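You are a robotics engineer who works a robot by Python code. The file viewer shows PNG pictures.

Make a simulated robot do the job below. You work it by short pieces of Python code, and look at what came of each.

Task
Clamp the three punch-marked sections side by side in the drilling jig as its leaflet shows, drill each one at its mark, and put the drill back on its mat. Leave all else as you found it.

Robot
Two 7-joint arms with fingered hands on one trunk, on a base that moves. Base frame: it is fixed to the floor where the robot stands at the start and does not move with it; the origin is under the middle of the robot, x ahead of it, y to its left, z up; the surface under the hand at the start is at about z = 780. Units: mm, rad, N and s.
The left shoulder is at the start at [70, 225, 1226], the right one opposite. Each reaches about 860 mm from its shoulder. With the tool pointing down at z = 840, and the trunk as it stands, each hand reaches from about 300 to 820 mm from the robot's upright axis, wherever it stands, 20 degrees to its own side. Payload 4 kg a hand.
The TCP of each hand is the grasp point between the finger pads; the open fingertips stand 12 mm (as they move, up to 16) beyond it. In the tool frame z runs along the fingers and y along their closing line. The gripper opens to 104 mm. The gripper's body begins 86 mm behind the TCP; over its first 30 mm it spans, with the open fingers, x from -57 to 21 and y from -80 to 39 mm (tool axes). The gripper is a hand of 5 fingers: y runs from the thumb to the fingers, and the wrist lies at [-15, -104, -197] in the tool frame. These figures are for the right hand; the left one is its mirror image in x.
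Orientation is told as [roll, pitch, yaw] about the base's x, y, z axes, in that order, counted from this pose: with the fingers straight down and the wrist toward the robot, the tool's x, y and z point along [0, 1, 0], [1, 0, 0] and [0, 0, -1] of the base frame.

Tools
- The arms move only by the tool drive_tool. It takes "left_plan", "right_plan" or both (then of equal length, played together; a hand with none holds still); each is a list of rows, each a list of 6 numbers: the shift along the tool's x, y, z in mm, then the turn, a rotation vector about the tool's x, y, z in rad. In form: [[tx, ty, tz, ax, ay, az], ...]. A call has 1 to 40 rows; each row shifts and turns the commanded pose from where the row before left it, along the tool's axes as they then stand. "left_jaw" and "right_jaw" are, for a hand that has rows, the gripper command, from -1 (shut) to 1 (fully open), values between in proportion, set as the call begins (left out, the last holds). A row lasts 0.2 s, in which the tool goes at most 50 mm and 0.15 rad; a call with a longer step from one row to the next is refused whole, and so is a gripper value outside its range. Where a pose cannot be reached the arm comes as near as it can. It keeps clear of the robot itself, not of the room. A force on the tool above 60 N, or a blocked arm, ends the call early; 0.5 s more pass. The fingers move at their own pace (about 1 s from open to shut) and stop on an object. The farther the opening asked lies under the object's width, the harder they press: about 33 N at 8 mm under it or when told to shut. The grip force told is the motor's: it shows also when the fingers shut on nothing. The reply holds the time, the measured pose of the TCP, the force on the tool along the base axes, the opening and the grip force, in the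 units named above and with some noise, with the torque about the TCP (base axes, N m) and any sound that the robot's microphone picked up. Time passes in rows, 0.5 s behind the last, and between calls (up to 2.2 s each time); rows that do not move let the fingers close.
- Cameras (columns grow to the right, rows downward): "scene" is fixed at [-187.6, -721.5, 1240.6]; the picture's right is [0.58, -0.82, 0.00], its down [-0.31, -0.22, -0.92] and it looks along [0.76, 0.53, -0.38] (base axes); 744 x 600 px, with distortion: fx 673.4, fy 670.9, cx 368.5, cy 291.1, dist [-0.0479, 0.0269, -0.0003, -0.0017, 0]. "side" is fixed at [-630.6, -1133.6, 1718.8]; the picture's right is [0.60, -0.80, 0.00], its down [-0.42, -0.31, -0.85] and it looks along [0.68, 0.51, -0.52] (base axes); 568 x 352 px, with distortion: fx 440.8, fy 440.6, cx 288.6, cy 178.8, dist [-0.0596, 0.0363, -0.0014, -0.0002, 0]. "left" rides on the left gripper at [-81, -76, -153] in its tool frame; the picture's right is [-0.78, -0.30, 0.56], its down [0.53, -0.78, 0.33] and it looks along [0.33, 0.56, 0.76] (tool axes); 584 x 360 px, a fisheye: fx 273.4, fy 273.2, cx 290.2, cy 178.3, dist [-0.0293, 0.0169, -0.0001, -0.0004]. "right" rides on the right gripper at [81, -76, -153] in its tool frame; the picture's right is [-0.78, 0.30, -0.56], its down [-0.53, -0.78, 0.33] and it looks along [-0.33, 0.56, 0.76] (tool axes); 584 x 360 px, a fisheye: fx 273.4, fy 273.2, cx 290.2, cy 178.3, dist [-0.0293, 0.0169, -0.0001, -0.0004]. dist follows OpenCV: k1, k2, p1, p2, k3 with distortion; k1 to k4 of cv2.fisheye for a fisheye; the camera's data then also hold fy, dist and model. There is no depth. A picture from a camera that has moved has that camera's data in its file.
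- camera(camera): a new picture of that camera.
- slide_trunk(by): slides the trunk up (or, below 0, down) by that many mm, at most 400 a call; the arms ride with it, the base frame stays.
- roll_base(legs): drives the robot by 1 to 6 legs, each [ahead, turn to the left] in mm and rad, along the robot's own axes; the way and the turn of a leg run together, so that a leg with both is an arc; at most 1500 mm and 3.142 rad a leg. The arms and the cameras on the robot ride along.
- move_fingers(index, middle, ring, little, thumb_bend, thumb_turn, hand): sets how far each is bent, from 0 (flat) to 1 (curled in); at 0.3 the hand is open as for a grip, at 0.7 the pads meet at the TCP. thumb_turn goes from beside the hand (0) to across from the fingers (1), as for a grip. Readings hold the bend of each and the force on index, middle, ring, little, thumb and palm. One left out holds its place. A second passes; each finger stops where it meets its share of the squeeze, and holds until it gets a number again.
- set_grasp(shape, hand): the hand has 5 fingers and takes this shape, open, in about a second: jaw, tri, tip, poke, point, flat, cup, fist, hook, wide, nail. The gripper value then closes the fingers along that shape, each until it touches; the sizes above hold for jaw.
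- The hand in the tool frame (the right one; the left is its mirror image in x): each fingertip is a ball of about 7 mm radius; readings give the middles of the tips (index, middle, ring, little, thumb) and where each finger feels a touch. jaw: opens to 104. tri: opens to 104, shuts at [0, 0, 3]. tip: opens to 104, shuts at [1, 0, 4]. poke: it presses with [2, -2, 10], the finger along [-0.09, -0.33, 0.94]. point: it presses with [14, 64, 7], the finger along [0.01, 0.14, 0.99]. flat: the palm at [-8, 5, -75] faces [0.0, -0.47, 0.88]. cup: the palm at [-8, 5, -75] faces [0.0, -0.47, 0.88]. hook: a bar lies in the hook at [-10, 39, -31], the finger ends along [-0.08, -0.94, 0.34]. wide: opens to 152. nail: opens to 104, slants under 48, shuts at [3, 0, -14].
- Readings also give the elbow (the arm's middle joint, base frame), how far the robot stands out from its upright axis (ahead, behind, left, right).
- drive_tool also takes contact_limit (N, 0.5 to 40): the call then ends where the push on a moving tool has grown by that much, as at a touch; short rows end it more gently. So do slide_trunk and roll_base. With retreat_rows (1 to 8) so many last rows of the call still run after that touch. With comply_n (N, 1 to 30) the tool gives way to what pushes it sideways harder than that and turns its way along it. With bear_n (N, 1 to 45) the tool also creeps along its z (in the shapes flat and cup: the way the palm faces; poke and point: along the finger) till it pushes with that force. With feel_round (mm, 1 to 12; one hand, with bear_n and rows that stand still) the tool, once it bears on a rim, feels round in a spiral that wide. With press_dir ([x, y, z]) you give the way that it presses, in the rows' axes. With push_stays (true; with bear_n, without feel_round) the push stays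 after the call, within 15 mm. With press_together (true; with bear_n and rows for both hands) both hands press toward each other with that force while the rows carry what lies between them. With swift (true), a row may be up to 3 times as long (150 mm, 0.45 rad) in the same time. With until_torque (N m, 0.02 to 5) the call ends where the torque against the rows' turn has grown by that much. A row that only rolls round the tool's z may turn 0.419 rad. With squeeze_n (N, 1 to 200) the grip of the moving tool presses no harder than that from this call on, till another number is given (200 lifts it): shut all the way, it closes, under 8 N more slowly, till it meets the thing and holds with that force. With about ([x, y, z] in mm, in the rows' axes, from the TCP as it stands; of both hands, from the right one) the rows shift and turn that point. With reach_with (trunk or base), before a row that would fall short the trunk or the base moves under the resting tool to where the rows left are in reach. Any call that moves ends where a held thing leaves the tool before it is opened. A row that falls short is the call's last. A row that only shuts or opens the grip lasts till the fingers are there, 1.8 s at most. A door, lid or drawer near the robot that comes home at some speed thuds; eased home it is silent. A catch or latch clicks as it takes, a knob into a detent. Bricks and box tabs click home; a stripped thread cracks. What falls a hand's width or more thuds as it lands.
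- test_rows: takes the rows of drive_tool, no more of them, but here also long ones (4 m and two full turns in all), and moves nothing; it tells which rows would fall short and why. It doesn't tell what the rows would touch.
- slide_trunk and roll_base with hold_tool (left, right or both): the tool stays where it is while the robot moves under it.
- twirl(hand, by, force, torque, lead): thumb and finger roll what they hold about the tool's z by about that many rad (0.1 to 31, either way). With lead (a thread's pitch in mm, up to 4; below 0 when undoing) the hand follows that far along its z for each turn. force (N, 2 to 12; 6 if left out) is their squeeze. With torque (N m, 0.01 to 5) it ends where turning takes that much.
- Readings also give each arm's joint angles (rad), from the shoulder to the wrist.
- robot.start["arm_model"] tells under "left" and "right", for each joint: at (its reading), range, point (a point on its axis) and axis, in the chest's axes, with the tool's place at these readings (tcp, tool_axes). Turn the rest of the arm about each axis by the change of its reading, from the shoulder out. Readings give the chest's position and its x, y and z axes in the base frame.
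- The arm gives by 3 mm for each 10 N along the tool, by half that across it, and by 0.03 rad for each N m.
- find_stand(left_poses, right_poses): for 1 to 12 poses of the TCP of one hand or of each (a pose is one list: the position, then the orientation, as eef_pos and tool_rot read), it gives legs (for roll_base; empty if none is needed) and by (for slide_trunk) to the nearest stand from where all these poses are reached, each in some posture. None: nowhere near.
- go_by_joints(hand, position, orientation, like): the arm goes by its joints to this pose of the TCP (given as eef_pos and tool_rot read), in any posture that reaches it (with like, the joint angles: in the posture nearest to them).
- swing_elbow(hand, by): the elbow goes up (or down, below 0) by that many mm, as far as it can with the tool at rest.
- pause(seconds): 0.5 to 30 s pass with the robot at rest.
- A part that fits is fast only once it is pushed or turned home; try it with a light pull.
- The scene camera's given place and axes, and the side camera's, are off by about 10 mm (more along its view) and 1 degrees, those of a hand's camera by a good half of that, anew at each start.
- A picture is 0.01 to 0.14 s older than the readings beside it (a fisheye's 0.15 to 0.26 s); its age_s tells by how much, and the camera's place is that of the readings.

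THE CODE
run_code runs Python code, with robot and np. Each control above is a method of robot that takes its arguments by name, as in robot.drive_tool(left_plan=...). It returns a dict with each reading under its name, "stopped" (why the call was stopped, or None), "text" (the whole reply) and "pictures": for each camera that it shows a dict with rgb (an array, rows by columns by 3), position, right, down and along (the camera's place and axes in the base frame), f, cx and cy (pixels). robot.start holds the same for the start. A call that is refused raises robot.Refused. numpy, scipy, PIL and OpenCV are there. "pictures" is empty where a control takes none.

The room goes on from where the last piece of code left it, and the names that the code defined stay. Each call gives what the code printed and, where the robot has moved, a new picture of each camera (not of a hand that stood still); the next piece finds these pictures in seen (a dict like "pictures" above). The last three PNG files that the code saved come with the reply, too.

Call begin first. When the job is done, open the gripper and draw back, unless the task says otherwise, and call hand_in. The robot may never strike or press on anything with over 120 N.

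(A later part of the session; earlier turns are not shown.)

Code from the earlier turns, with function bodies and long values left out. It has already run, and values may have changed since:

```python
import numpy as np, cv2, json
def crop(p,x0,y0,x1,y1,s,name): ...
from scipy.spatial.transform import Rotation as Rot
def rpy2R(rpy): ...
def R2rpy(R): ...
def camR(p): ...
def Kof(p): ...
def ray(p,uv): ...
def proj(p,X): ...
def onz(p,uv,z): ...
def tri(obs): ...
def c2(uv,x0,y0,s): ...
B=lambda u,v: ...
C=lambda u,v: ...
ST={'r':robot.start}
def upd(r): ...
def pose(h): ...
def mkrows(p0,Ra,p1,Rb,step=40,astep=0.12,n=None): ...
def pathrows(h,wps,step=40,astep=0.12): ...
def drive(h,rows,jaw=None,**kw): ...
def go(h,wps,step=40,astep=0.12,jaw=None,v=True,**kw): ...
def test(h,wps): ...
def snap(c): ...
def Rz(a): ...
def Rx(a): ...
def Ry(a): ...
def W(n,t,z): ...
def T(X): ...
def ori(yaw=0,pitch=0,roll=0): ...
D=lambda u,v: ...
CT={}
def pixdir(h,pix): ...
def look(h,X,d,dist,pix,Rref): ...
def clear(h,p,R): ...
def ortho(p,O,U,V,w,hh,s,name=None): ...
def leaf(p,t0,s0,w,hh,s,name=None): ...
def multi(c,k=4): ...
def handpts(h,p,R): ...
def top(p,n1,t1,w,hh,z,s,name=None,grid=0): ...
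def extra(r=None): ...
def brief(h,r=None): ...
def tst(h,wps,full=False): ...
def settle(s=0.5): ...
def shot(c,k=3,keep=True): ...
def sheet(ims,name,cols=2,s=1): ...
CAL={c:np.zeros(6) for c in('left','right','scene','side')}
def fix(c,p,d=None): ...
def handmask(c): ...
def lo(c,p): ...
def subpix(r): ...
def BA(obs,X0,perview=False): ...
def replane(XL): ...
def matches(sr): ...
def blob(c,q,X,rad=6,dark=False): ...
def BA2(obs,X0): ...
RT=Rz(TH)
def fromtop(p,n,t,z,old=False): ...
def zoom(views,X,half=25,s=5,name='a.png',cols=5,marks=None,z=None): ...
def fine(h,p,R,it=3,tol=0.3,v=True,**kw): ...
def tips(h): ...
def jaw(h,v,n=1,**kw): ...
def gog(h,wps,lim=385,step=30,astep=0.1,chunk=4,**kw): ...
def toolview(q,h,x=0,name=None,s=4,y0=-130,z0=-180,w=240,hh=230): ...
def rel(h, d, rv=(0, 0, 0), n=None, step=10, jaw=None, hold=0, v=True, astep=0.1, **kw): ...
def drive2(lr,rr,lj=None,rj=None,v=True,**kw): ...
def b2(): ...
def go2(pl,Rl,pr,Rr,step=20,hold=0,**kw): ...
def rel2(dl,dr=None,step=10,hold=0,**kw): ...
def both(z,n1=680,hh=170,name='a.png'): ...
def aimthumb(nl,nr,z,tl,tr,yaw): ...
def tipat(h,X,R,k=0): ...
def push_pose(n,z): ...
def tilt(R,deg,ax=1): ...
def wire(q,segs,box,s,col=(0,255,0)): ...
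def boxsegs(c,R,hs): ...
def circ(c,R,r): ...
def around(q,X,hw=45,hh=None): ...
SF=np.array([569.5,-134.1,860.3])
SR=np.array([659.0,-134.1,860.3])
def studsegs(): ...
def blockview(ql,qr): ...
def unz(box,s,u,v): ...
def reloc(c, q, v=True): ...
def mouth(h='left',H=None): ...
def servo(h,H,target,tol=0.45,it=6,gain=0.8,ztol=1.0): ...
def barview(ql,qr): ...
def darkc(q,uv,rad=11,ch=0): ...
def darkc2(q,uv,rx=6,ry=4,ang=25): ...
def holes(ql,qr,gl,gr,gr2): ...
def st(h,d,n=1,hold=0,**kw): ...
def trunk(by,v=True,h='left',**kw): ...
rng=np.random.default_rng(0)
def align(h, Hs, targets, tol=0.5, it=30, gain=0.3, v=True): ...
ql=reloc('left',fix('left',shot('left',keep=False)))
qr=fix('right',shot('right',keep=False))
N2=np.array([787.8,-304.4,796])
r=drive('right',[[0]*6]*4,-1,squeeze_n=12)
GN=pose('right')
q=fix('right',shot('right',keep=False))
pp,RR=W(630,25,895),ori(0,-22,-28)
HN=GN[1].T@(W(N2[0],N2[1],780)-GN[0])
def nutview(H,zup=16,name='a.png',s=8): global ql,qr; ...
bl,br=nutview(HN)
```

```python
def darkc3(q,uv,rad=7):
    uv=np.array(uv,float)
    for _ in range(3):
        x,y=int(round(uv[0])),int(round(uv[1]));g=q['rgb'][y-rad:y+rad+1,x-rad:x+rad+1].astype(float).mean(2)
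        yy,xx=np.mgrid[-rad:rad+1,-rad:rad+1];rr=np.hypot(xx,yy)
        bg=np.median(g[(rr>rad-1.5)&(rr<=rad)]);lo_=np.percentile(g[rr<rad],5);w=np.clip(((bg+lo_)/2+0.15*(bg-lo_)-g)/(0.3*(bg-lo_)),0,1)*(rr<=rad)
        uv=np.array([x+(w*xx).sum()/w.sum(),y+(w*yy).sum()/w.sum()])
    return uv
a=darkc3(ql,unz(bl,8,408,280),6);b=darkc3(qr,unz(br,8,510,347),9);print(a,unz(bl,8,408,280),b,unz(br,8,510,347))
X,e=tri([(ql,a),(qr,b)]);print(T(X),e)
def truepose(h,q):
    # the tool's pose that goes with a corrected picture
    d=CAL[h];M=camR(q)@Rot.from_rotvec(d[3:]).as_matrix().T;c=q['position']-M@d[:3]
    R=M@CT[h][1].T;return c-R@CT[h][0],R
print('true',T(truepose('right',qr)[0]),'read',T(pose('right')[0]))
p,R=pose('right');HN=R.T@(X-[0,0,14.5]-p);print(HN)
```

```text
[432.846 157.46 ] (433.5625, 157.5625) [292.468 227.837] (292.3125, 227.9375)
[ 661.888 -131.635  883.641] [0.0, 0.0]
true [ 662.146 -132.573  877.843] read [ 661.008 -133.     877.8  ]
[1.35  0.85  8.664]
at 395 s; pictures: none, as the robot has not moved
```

```python
def vpose(h,k=2):
    q=reloc(h,fix(h,multi(h,k)),v=False);return truepose(h,q)+(q,)
def valign(h,Hs,targets,tol=0.45,it=30,gain=0.35,v=True):
    for k in range(it):
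        p,R,q=vpose(h)
        M=[T(p+R@H) for H in Hs];E=np.array([np.array(t_[:2])-m_[:2] for m_,t_ in zip(M,targets)]);m=np.linalg.norm(E,axis=1).max()
        if m<tol+0.015*max(0,k-12) or k==it-1: break
        e=E.mean(0);g=0.9 if np.linalg.norm(e)>3 else gain
        rel(h,np.r_[e*g,0]+rng.normal(0,0.1,3)*[1,1,0],n=1,hold=2,v=False)
    if v: print('valign after',k,'err',E.round(2).tolist(),'z',[round(float(m_[2]),1) for m_ in M])
    return p,R,q
pt,Rt=truepose('right',qr);HNt=Rt.T@(X-[0,0,14.5]-pt)
rel('right',(-2.5,-2.2,-5),n=2,hold=2,v=False)
p,R,q=valign('right',[HNt],[SR])
z0=pose('right')[0][2];zb=T(p+R@HNt)[2]
trunk(-(zb-852),h='right',contact_limit=3);print('nut bottom',zb+pose('right')[0][2]-z0);brief('right')
bl,br=nutview(HN)
```

```text
valign after 1 err [[0.22, -0.01]] z [863.2]
trunk -11.22508968187151 chest z 1203.1 F [-0.8  0.7 -2. ] stopped None
nut bottom 852.4250896818714
right t 398.0 ntz [ 657.1 -134.6  861. ] rpy [ 0.1 -0.1 -0.1] F [-0.8  0.7 -2. ] Tq [ 0.01  0.02 -0.02] gap 24.6 gf 11.4 ff [6.3, 5.2, 0.0, 0.0, 10.8, 0.0] elb [ 343. -367.  980.] stopped: None
   >> right_touch: [[7.0, 15.0, 3.2], [-6.1, 14.7, 4.2], -, -, [-1.4, -16.6, 2.6]]
left leaflet 51 screws 1 before [0.51 0.29] rms 0.12 [1.02 0.52 0.67] [ 1.  -1.2  0.3]
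right leaflet 24 screws 1 before [-0.56 -1.21] rms 0.12 [-0.33 -1.11  0.2 ] [ 0.4 -0.3 -1.3]
nut bottom (kin) [ 657.964 -133.19   852.24 ]
at 398 s; pictures: scene, right, left, side, a.png
```

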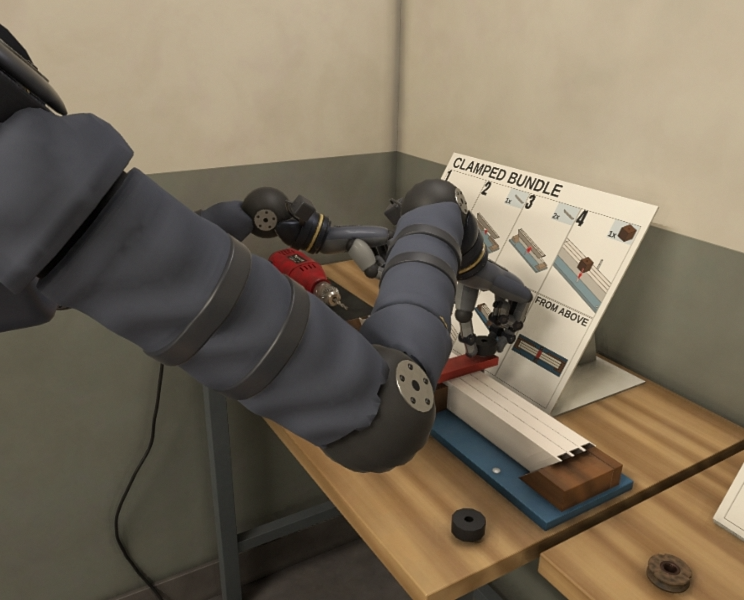

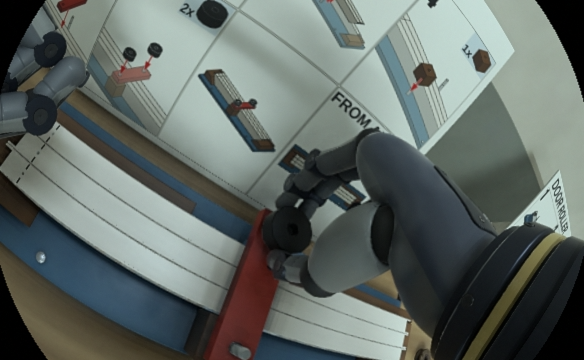

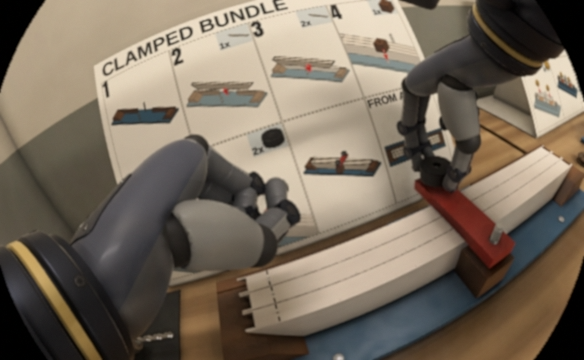

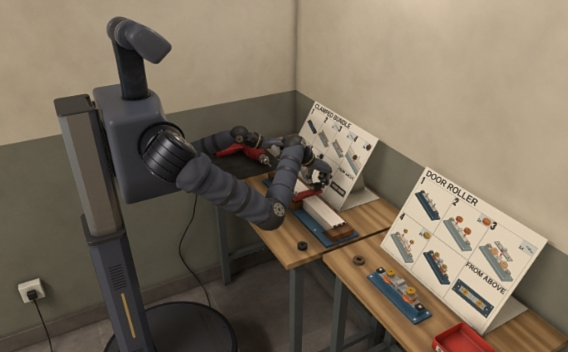

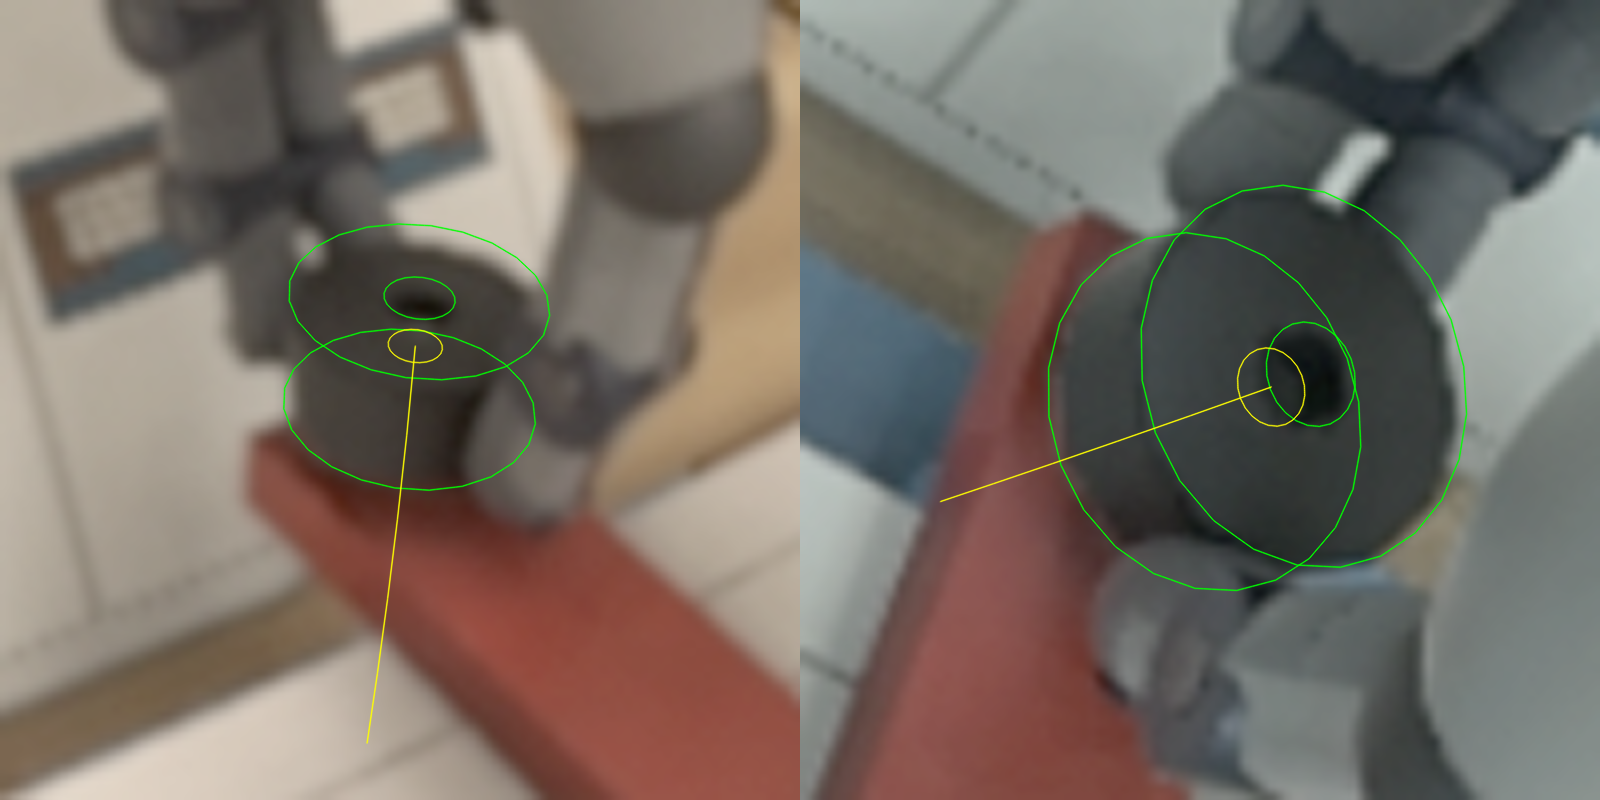

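```python
r=upd(robot.pause(seconds=1));print(T(r['right_mean force']) if 'right_mean force' in r else r['text'])
for k in range(3):
    z0=pose('right')[0][2];trunk(-2,h='right',contact_limit=5);r=upd(robot.pause(seconds=0.6));print(pose('right')[0][2]-z0,T(r['right_mean force']).round(1),r['right_finger forces']);extra()
    if T(r['right_mean force'])[2]>1.5:break
bl,br=nutview(HN)
```

```text
[-0.869  0.583 -0.96 ]
trunk -2 chest z 1202.6 F [-0.  -0.1  0.5] stopped None
-1.900000000000091 [-0.5 -0.1  1.6] [7.1, 5.4, 0.1, 0.1, 10.8, 0.0]
   >> left_mean force: [-0.49, -0.29, 0.05]
   >> right_mean force: [-0.49, 0.1, 1.65]
   >> right_touch: [[7.0, 15.3, 4.1], [-5.9, 15.5, 4.4], -, -, [0.2, -16.7, 3.1]]
left leaflet 50 screws 0 before [0.6  0.85] rms 0.13 [0.5  0.67 0.43] [-1.   0.3  1.3]
right leaflet 23 screws 1 before [-0.63 -1.  ] rms 0.11 [-0.69 -0.49 -0.1 ] [1.7 0.1 0.6]
nut bottom (kin) [ 659.247 -132.834  850.641]
at 401 s; pictures: scene, side, a.png
```

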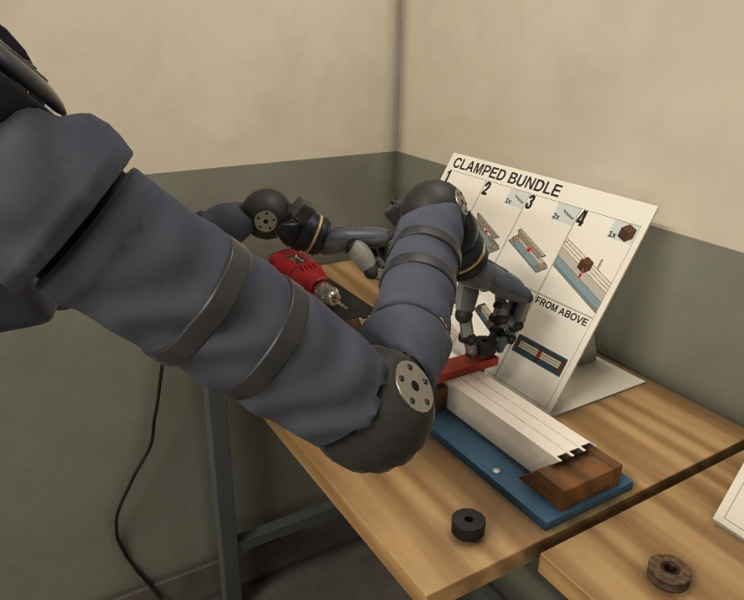

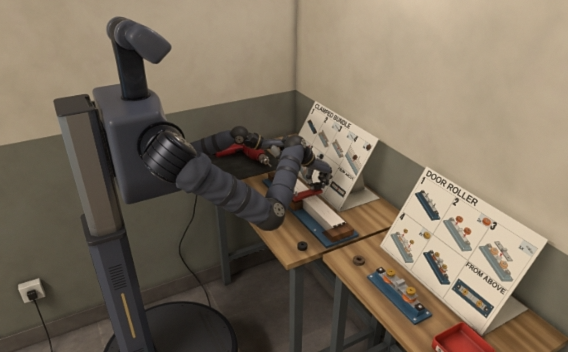

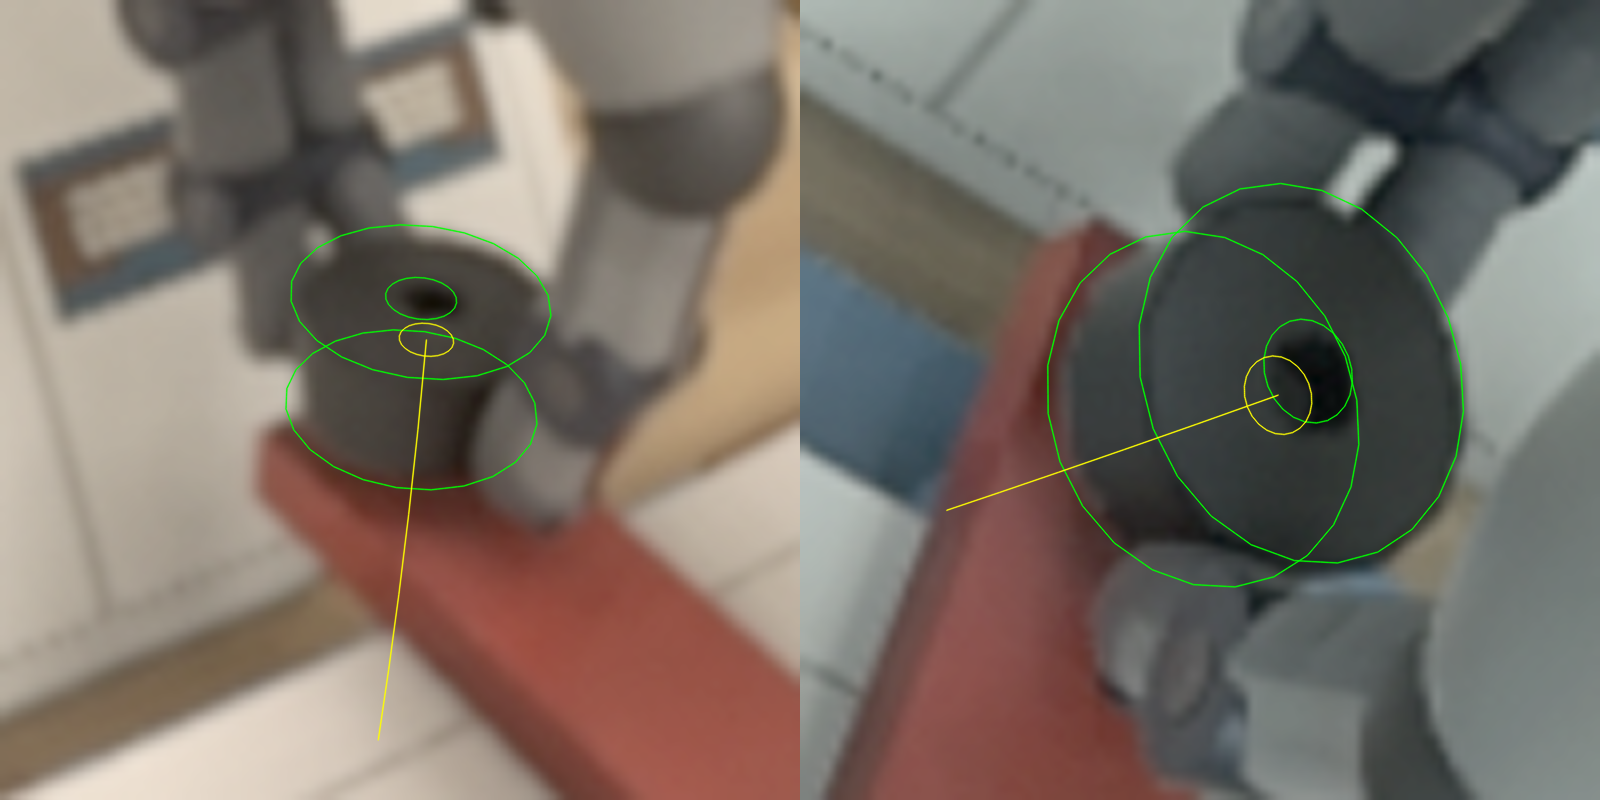

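```python
trunk(0.7,h='right') if False else None
jaw('right',-0.15,3);brief('right')
trunk(45,h='right')
upd(robot.set_grasp(shape='tip',hand='right'));jaw('right',-0.18,3);print(ST['r']['right_fingertips'],ST['r']['right_finger_gap'])
def nuttop(S,z0):
    global ql,qr
    ql=reloc('left',fix('left',shot('left',keep=False)),v=False);qr=reloc('right',fix('right',multi('right')),v=False)
    X=W(S[0],S[1],z0)
    sg=[circ(X,RT,16.5),circ(X,RT,4.5)]
    qq=[dict(q,rgb=(255*(q['rgb']/255.)**0.6).astype(np.uint8)) for q in(ql,qr)]
    sheet([wire(q,sg,around(q,X,45),8) for q in qq],'a.png',2)
nuttop(SR,866)
```

```text
right t 403.0 ntz [ 658.5 -135.3  858.3] rpy [ 0.1 -0.2 -0.1] F [-0.7 -0.1  0.2] Tq [-0.02 -0.03  0.02] gap 44.0 gf 0.0 ff [0.1, 0.0, 0.0, 0.0, 0.0, 0.0] elb [ 341. -370.  983.] stopped: None
   >> left_mean force: [-0.12, 0.05, -0.18]
   >> right_mean force: [0.23, -0.16, 0.68]
trunk 45 chest z 1245.1 F [-0.1 -0.4  0.3] stopped None
[[-0.6, 27.9, 3.9], [-9.0, -3.9, -48.0], [-25.0, -6.8, -56.7], [-37.2, -8.5, -61.8], [0.0, -30.2, 2.4]] 42.3
at 408 s; pictures: scene, right, left, side, a.png
```

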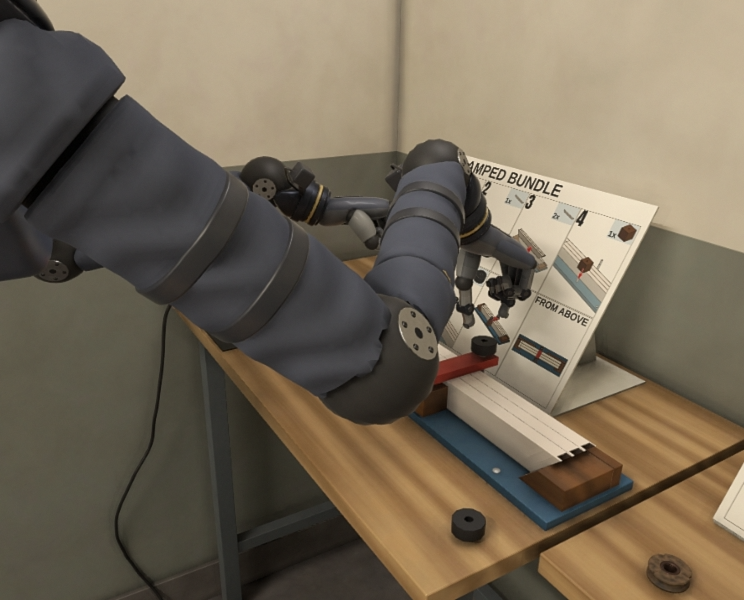

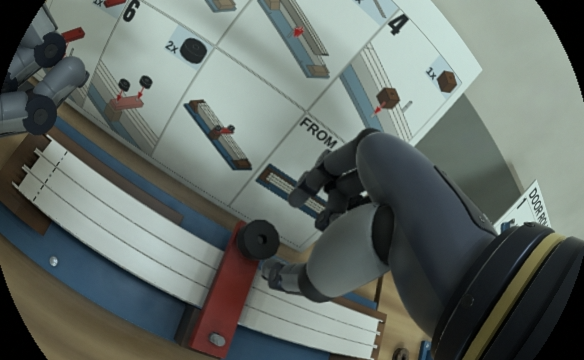

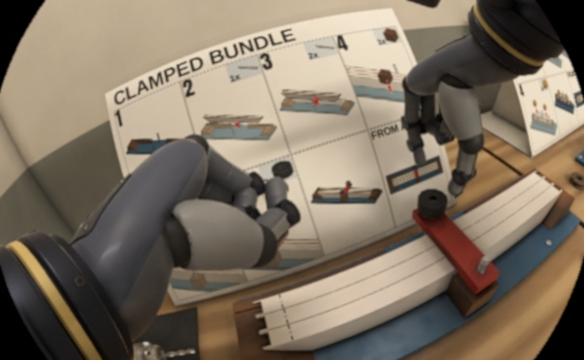

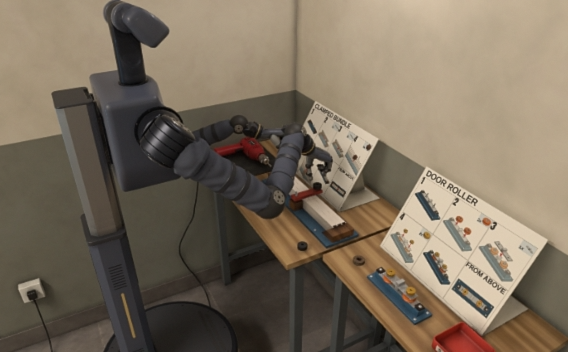

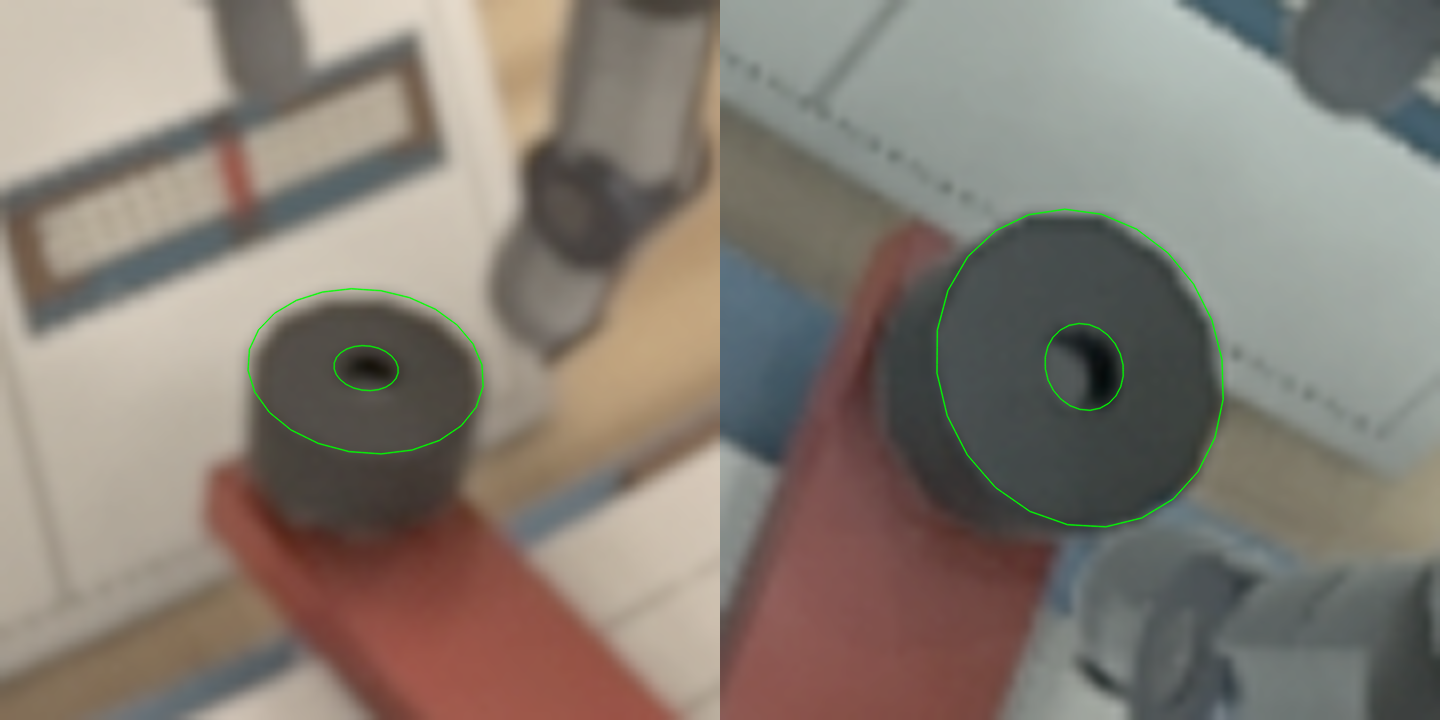

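```python
trunk(866-pose('right')[0][2]+8,h='right',contact_limit=3)
align('right',[np.array([0,-1,3.])],[SR],tol=0.7,it=12)
trunk(863-pose('right')[0][2],h='right',contact_limit=3)
r=upd(robot.twirl(hand='right',by=12.5,force=6,lead=1.25));brief('right');print(r['right_fingertips'])
nuttop(SR,863.5)
```

```text
trunk -29.899999999999977 chest z 1219.7 F [ 0.7  0.3 -0.8] stopped None
aligned after 4 err [[-0.25, 0.34]] z [np.float64(870.4)]
trunk -10.399999999999977 chest z 1207.1 F [-0.8  0.3  0.6] stopped None
right t 451.1 ntz [ 659.1 -134.1  860.4] rpy [ 0.1 -0.2 -0.1] F [ 0.3 -0.3 -0.2] Tq [-0.   -0.01  0.01] gap 28.5 gf 0.1 ff [0.0, 0.1, 0.1, 0.1, 0.3, 0.1] elb [ 342. -366.  986.] stopped: None
   >> left_mean force: [0.05, -0.1, 0.07]
   >> right_mean force: [-0.3, 0.33, 0.02]
   >> fingers rolled: 12.531
   >> strokes: 18
[[8.4, 23.1, 3.8], [-9.1, -2.8, -50.5], [-23.9, -6.0, -58.9], [-35.0, -6.8, -65.6], [-8.3, -23.4, 4.4]]
at 452 s; pictures: scene, right, left, side, a.png
```

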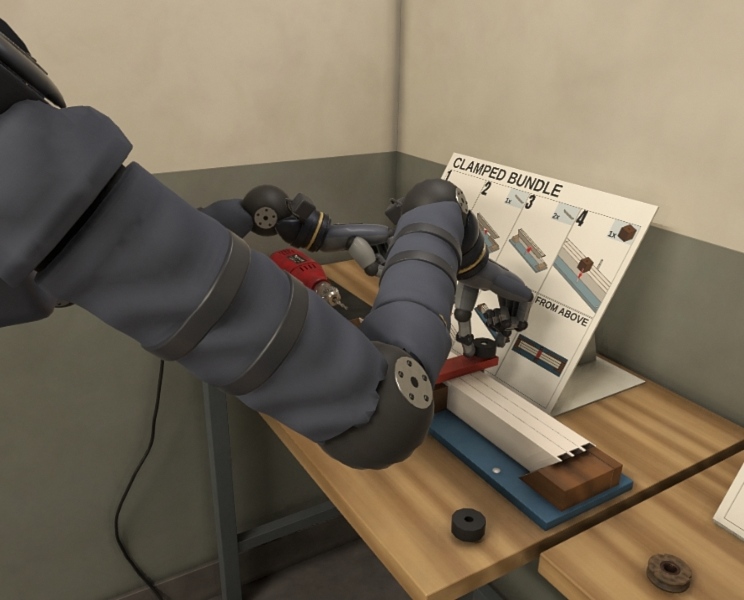

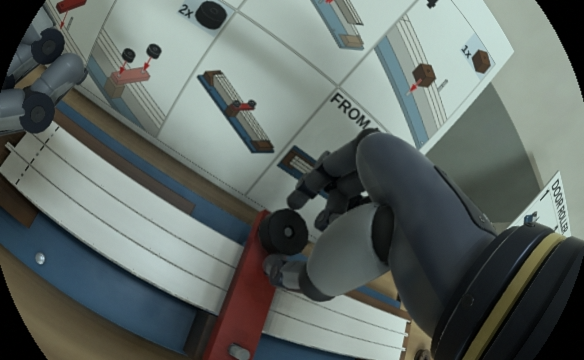

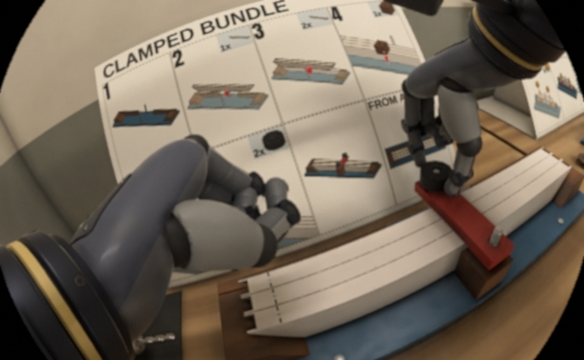

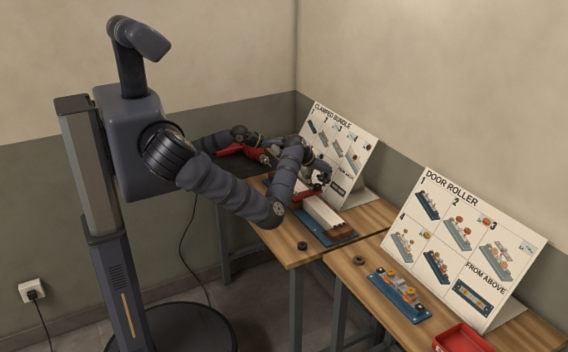

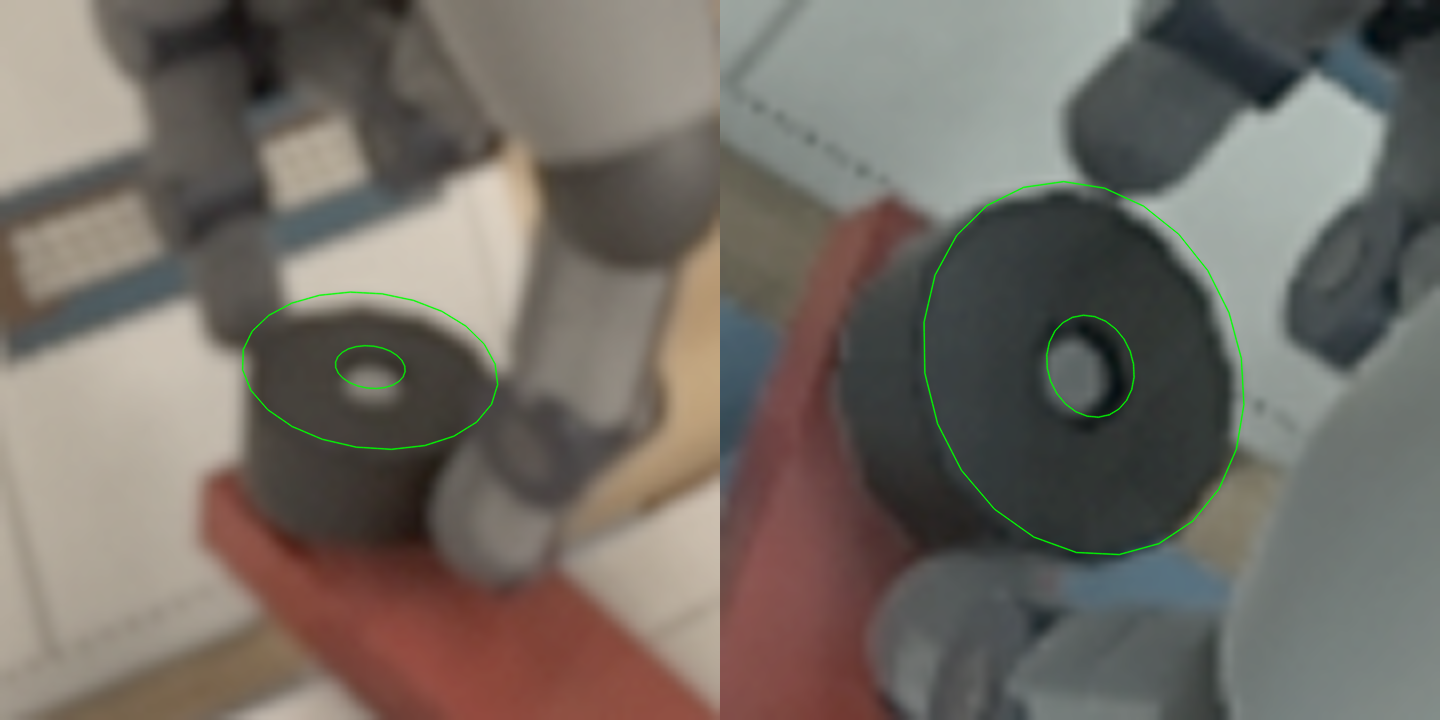

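```python
jaw('right',-0.15,2);trunk(35,h='right')
go('right',[(W(620,-200,915),ori(0)),(W(490,-330,880),ori(0))],step=25)
upd(robot.set_grasp(shape='tri',hand='right'));jaw('right',-0.1,2)
N1=np.array([478,-336.3,795])
go('right',[(W(478,-336.3,825),ori(0))],step=15)
go('right',[(W(478,-336.3,803),ori(0))],step=6,contact_limit=3)
align('right',[np.zeros(3)],[N1+[0.5,0,0]],tol=0.9,it=8)
print(ST['r']['chest position'],T(pose('left')[0]))
trunk(793-pose('right')[0][2],h='right',contact_limit=3)
r=drive('right',[[0]*6]*4,-1,squeeze_n=12);brief('right');print(r['right_fingertips'])
GN=pose('right')
rel('right',(0,0,20),step=5,hold=1);print(ST['r']['right_fingertips'])
```

```text
trunk 35 chest z 1241.0 F [0.8 0.4 0.7] stopped None
right t 456.6 ntz [ 491.4 -331.5  881.3] rpy [-0.2 -0.2  0.4] F [ 0.6 -0.1 -0.4] Tq [ 0.01  0.03 -0.02] gap 43.1 gf 0.0 ff [0.0, 0.0, 0.0, 0.0, 0.0, 0.0] elb [ 170. -568. 1043.] stopped: None
right t 460.4 ntz [ 475.6 -335.8  824.6] rpy [ 0.1  0.3 -0.2] F [ 0.2  0.4 -0.1] Tq [-0.02  0.    0.  ] gap 47.0 gf 0.0 ff [0.0, 0.0, 0.0, 0.0, 0.1, 0.1] elb [ 148. -564. 1033.] stopped: None
right t 461.8 ntz [ 479.1 -335.9  803.4] rpy [ 0.1 -0.1  0. ] F [0.5 0.2 0.3] Tq [0.01 0.02 0.  ] gap 47.0 gf 0.1 ff [0.0, 0.0, 0.0, 0.1, 0.1, 0.0] elb [ 144. -560. 1022.] stopped: None
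aligned after 0 err [[-0.55, -0.36]] z [np.float64(803.4)]
[-5.7, -91.9, 1240.4] [628.778  24.251 921.3  ]
trunk -10.399999999999977 chest z 1233.6 F [0.6 1.3 1.1] stopped None
right t 464.9 ntz [ 479.3 -335.9  792. ] rpy [ 0.1 -0.1  0. ] F [-0.8 -0.  -0.7] Tq [0.01 0.03 0.02] gap 25.6 gf 11.9 ff [5.8, 5.5, 0.0, 0.1, 10.5, 0.0] elb [ 144. -559. 1015.] stopped: None
   >> left_mean force: [0.21, 0.01, 0.18]
   >> right_mean force: [0.01, -0.2, 0.03]
   >> right_touch: [[7.1, 14.2, 3.7], [-5.3, 15.1, 3.8], -, -, [-1.1, -16.6, 3.0]]
[[9.5, 18.3, 3.1], [-8.9, 18.8, 4.4], [-24.9, -6.6, -61.9], [-36.1, -6.7, -67.6], [0.4, -21.9, 3.1]]
right t 466.2 ntz [ 478.1 -336.4  812.2] rpy [ 0.1 -0.1  0. ] F [-0.1  0.2  0.1] Tq [-0.05  0.01  0.  ] gap 25.8 gf 12.3 ff [6.0, 5.8, 0.0, 0.0, 10.8, 0.0] elb [ 146. -564. 1023.] stopped: None
   >> right_touch: [[6.6, 14.0, 4.0], [-5.5, 15.4, 3.7], -, -, [-1.2, -17.1, 3.9]]
[[9.1, 18.7, 3.6], [-8.9, 18.8, 4.4], [-25.3, -4.5, -64.8], [-37.4, -5.0, -70.4], [0.4, -21.9, 3.1]]
at 466 s; pictures: scene, right, left, side
```

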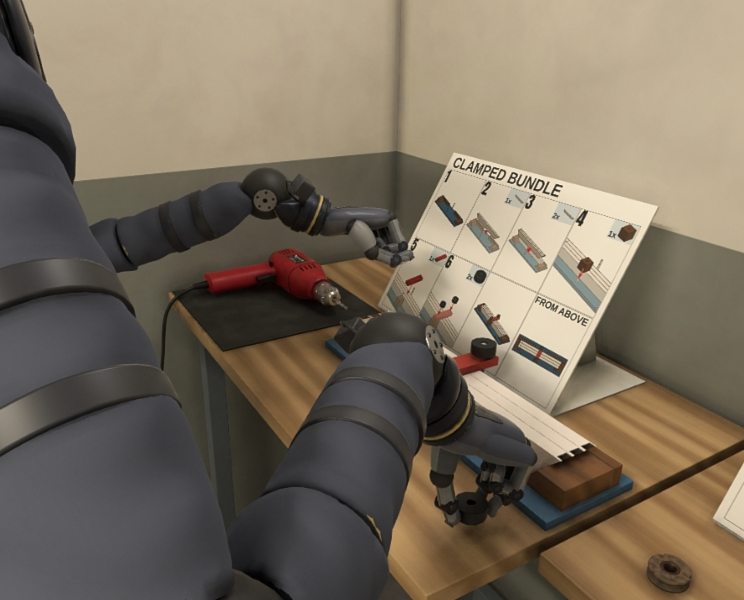

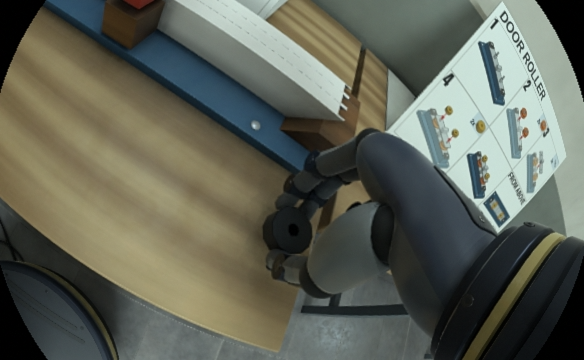

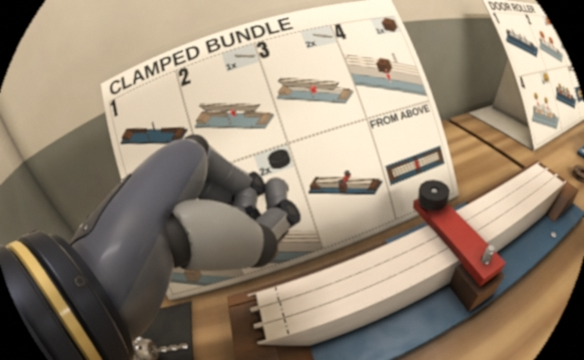

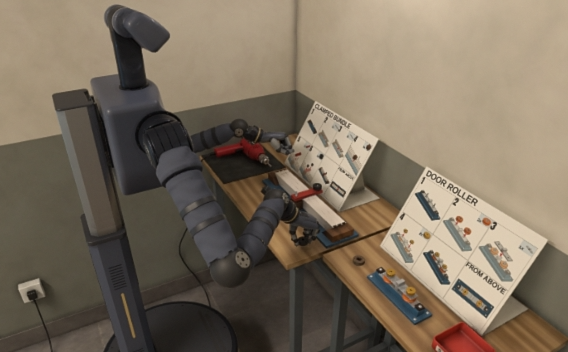

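```python
rel('left',(-15,40,0),step=20,v=False)
go('right',[(W(478,-330,890),ori(0)),(W(569.5,-134,900),ori(0))],step=20)
go('right',[(W(569.5,-134.5,878),ori(0))],step=6,contact_limit=3)
HN=GN[1].T@(W(N1[0],N1[1],780)-GN[0])
bl,br=nutview(HN)
```

```text
right t 470.6 ntz [ 570.9 -134.1  900.7] rpy [0.  0.1 0. ] F [ 0.4 -0.7  0.2] Tq [-0.   -0.02  0.  ] gap 25.7 gf 12.5 ff [6.5, 5.4, 0.1, 0.0, 10.8, 0.1] elb [ 307. -392.  984.] stopped: None
   >> right_touch: [[6.4, 13.9, 4.0], [-6.1, 15.2, 3.7], -, -, [0.1, -16.8, 2.4]]
right t 471.9 ntz [ 569.7 -135.4  879.3] rpy [ 0.1 -0.1  0. ] F [0.6 0.1 0.1] Tq [-0.   -0.01  0.01] gap 24.5 gf 12.4 ff [5.8, 5.4, 0.0, 0.0, 10.7, 0.0] elb [ 300. -393.  974.] stopped: None
   >> right_touch: [[7.0, 14.1, 3.5], [-6.1, 15.5, 3.8], -, -, [0.2, -16.6, 2.6]]
left leaflet 57 screws 0 before [-0.31  0.37] rms 0.14 [-0.38  0.74 -0.11] [ 0.6 -0.8  1.5]
right leaflet 32 screws 2 before [ 0.58 -0.12] rms 0.09 [ 0.75 -0.4   0.66] [ 0.   0.2 -0.7]
nut bottom (kin) [ 568.347 -135.772  867.1  ]
at 472 s; pictures: scene, right, left, side, a.png
```

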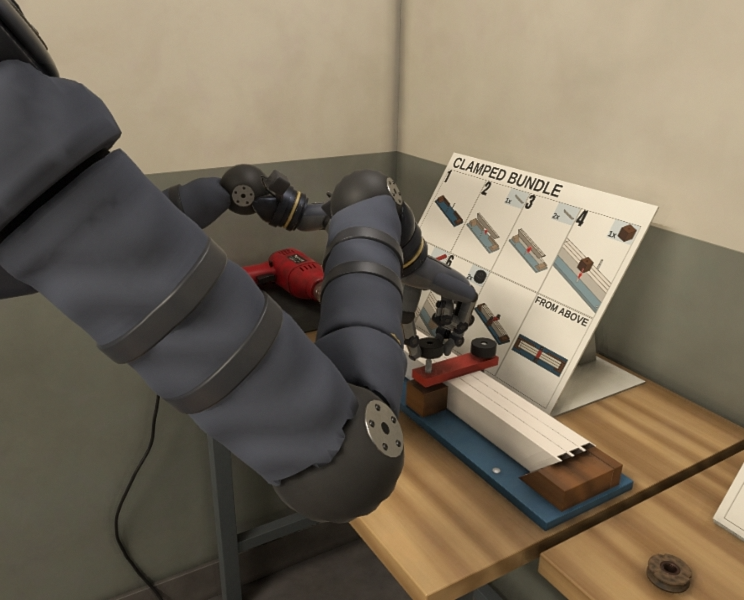

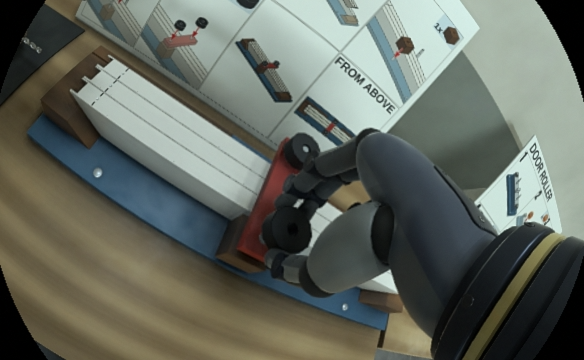

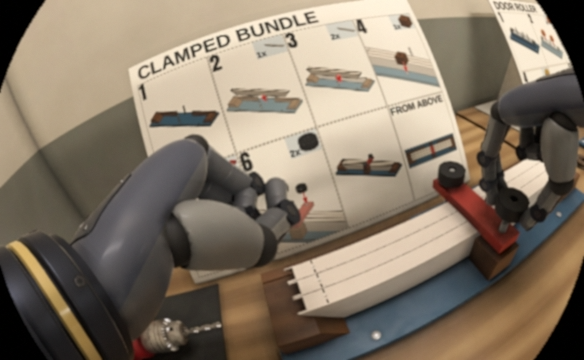

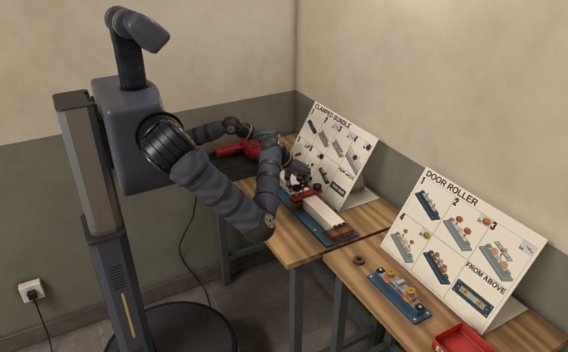

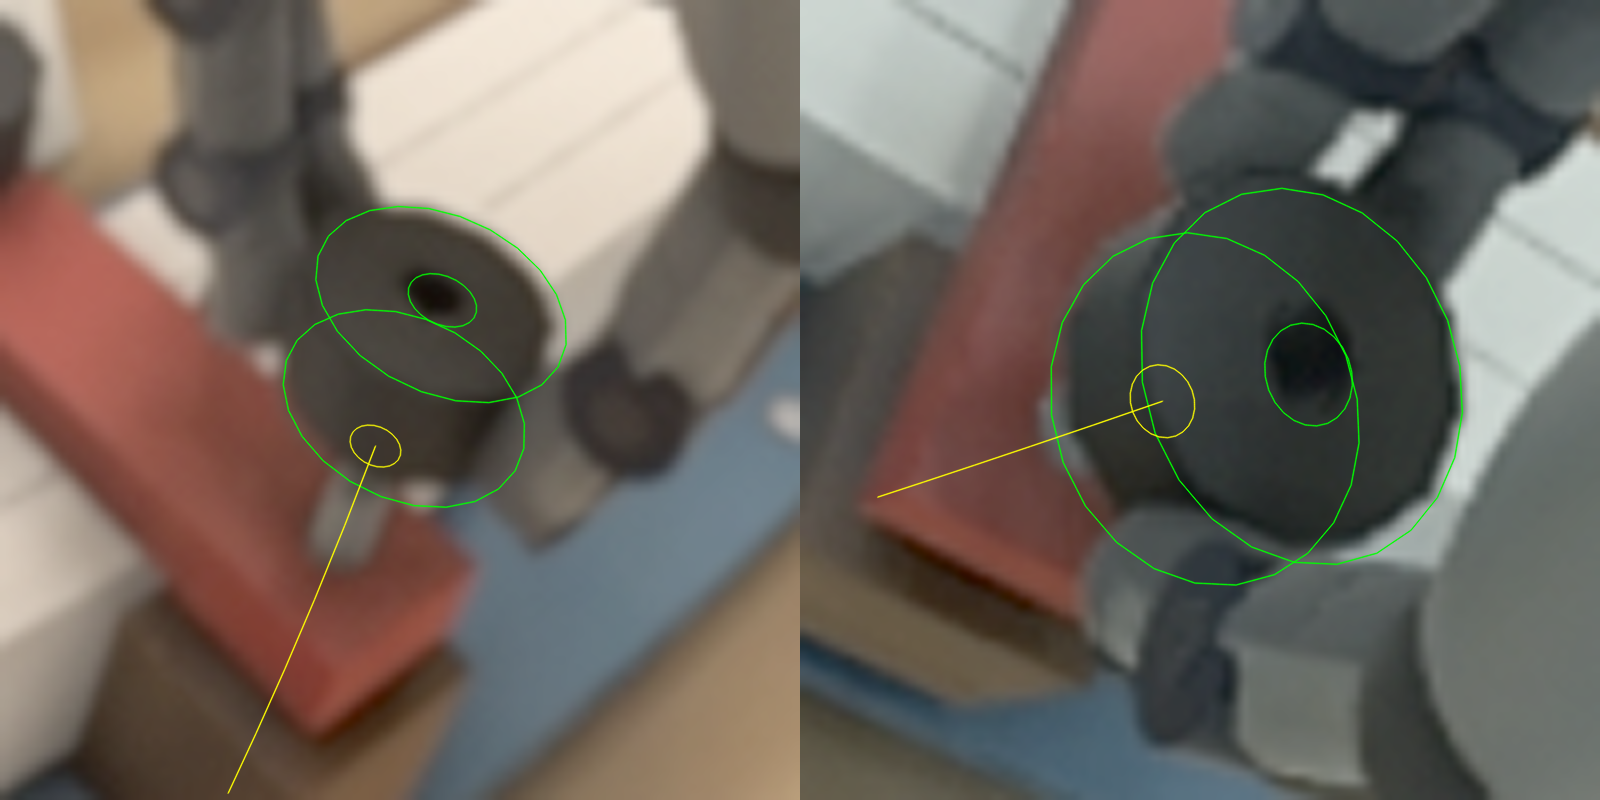

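```python
a=darkc3(ql,unz(bl,8,437,294),6);b=darkc3(qr,unz(br,8,508,360),9)
X,e=tri([(ql,a),(qr,b)]);print(T(X),e)
pt,Rt=truepose('right',qr);print('old',HNt,'tri',Rt.T@(X-[0,0,14.5]-pt))
X=onz(qr,b,pt[2]+5.6)[0];HNt=Rt.T@(X-[0,0,14.5]-pt);print(T(X),HNt)
rel('right',(0,0,-6),n=2,hold=2,v=False)
p,R,q=valign('right',[HNt],[SF])
z0=pose('right')[0][2];zb=T(p+R@HNt)[2]
trunk(-(zb-852),h='right',contact_limit=3);print('nut bottom',zb+pose('right')[0][2]-z0)
for k in range(3):
    r=upd(robot.pause(seconds=0.6));f=T(r['right_mean force']).round(1);print(zb+pose('right')[0][2]-z0,f,r['right_finger forces'])
    if f[2]>1.0 or k==2:break
    trunk(-1.5,h='right',contact_limit=5)
p,R=pose('right');HN=HNt.copy();bl,br=nutview(HN)
```

```text
[ 569.799 -135.373  883.317] [0.1, 0.1]
old [ 0.909 -0.306  8.704] tri [-0.071 -0.478  9.939]
[ 569.377 -134.832  884.357] [ 0.475 -0.897  8.901]
valign after 7 err [[0.35, 0.05]] z [863.7]
trunk -11.68899358763258 chest z 1221.0 F [ 1.1  0.5 -0.3] stopped None
nut bottom 853.1889935876326
853.0889935876324 [-0.3 -0.2 -0.1] [6.1, 5.3, 0.1, 0.0, 10.9, 0.1]
trunk -1.5 chest z 1218.2 F [ 0.5 -1.3  1.1] stopped None
852.7889935876327 [ 0.2 -0.1  1.7] [6.1, 5.7, 0.0, 0.0, 11.0, 0.0]
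left leaflet 58 screws 2 before [-0.13  0.26] rms 0.13 [0.26 0.11 1.02] [ 0.4 -1.5  1.7]
right leaflet 27 screws 2 before [-0.72  1.03] rms 0.09 [-0.51  1.12  0.52] [-0.1 -0.7 -1.1]
nut bottom (kin) [ 568.487 -134.377  851.799]
at 482 s; pictures: scene, right, left, side, a.png
```

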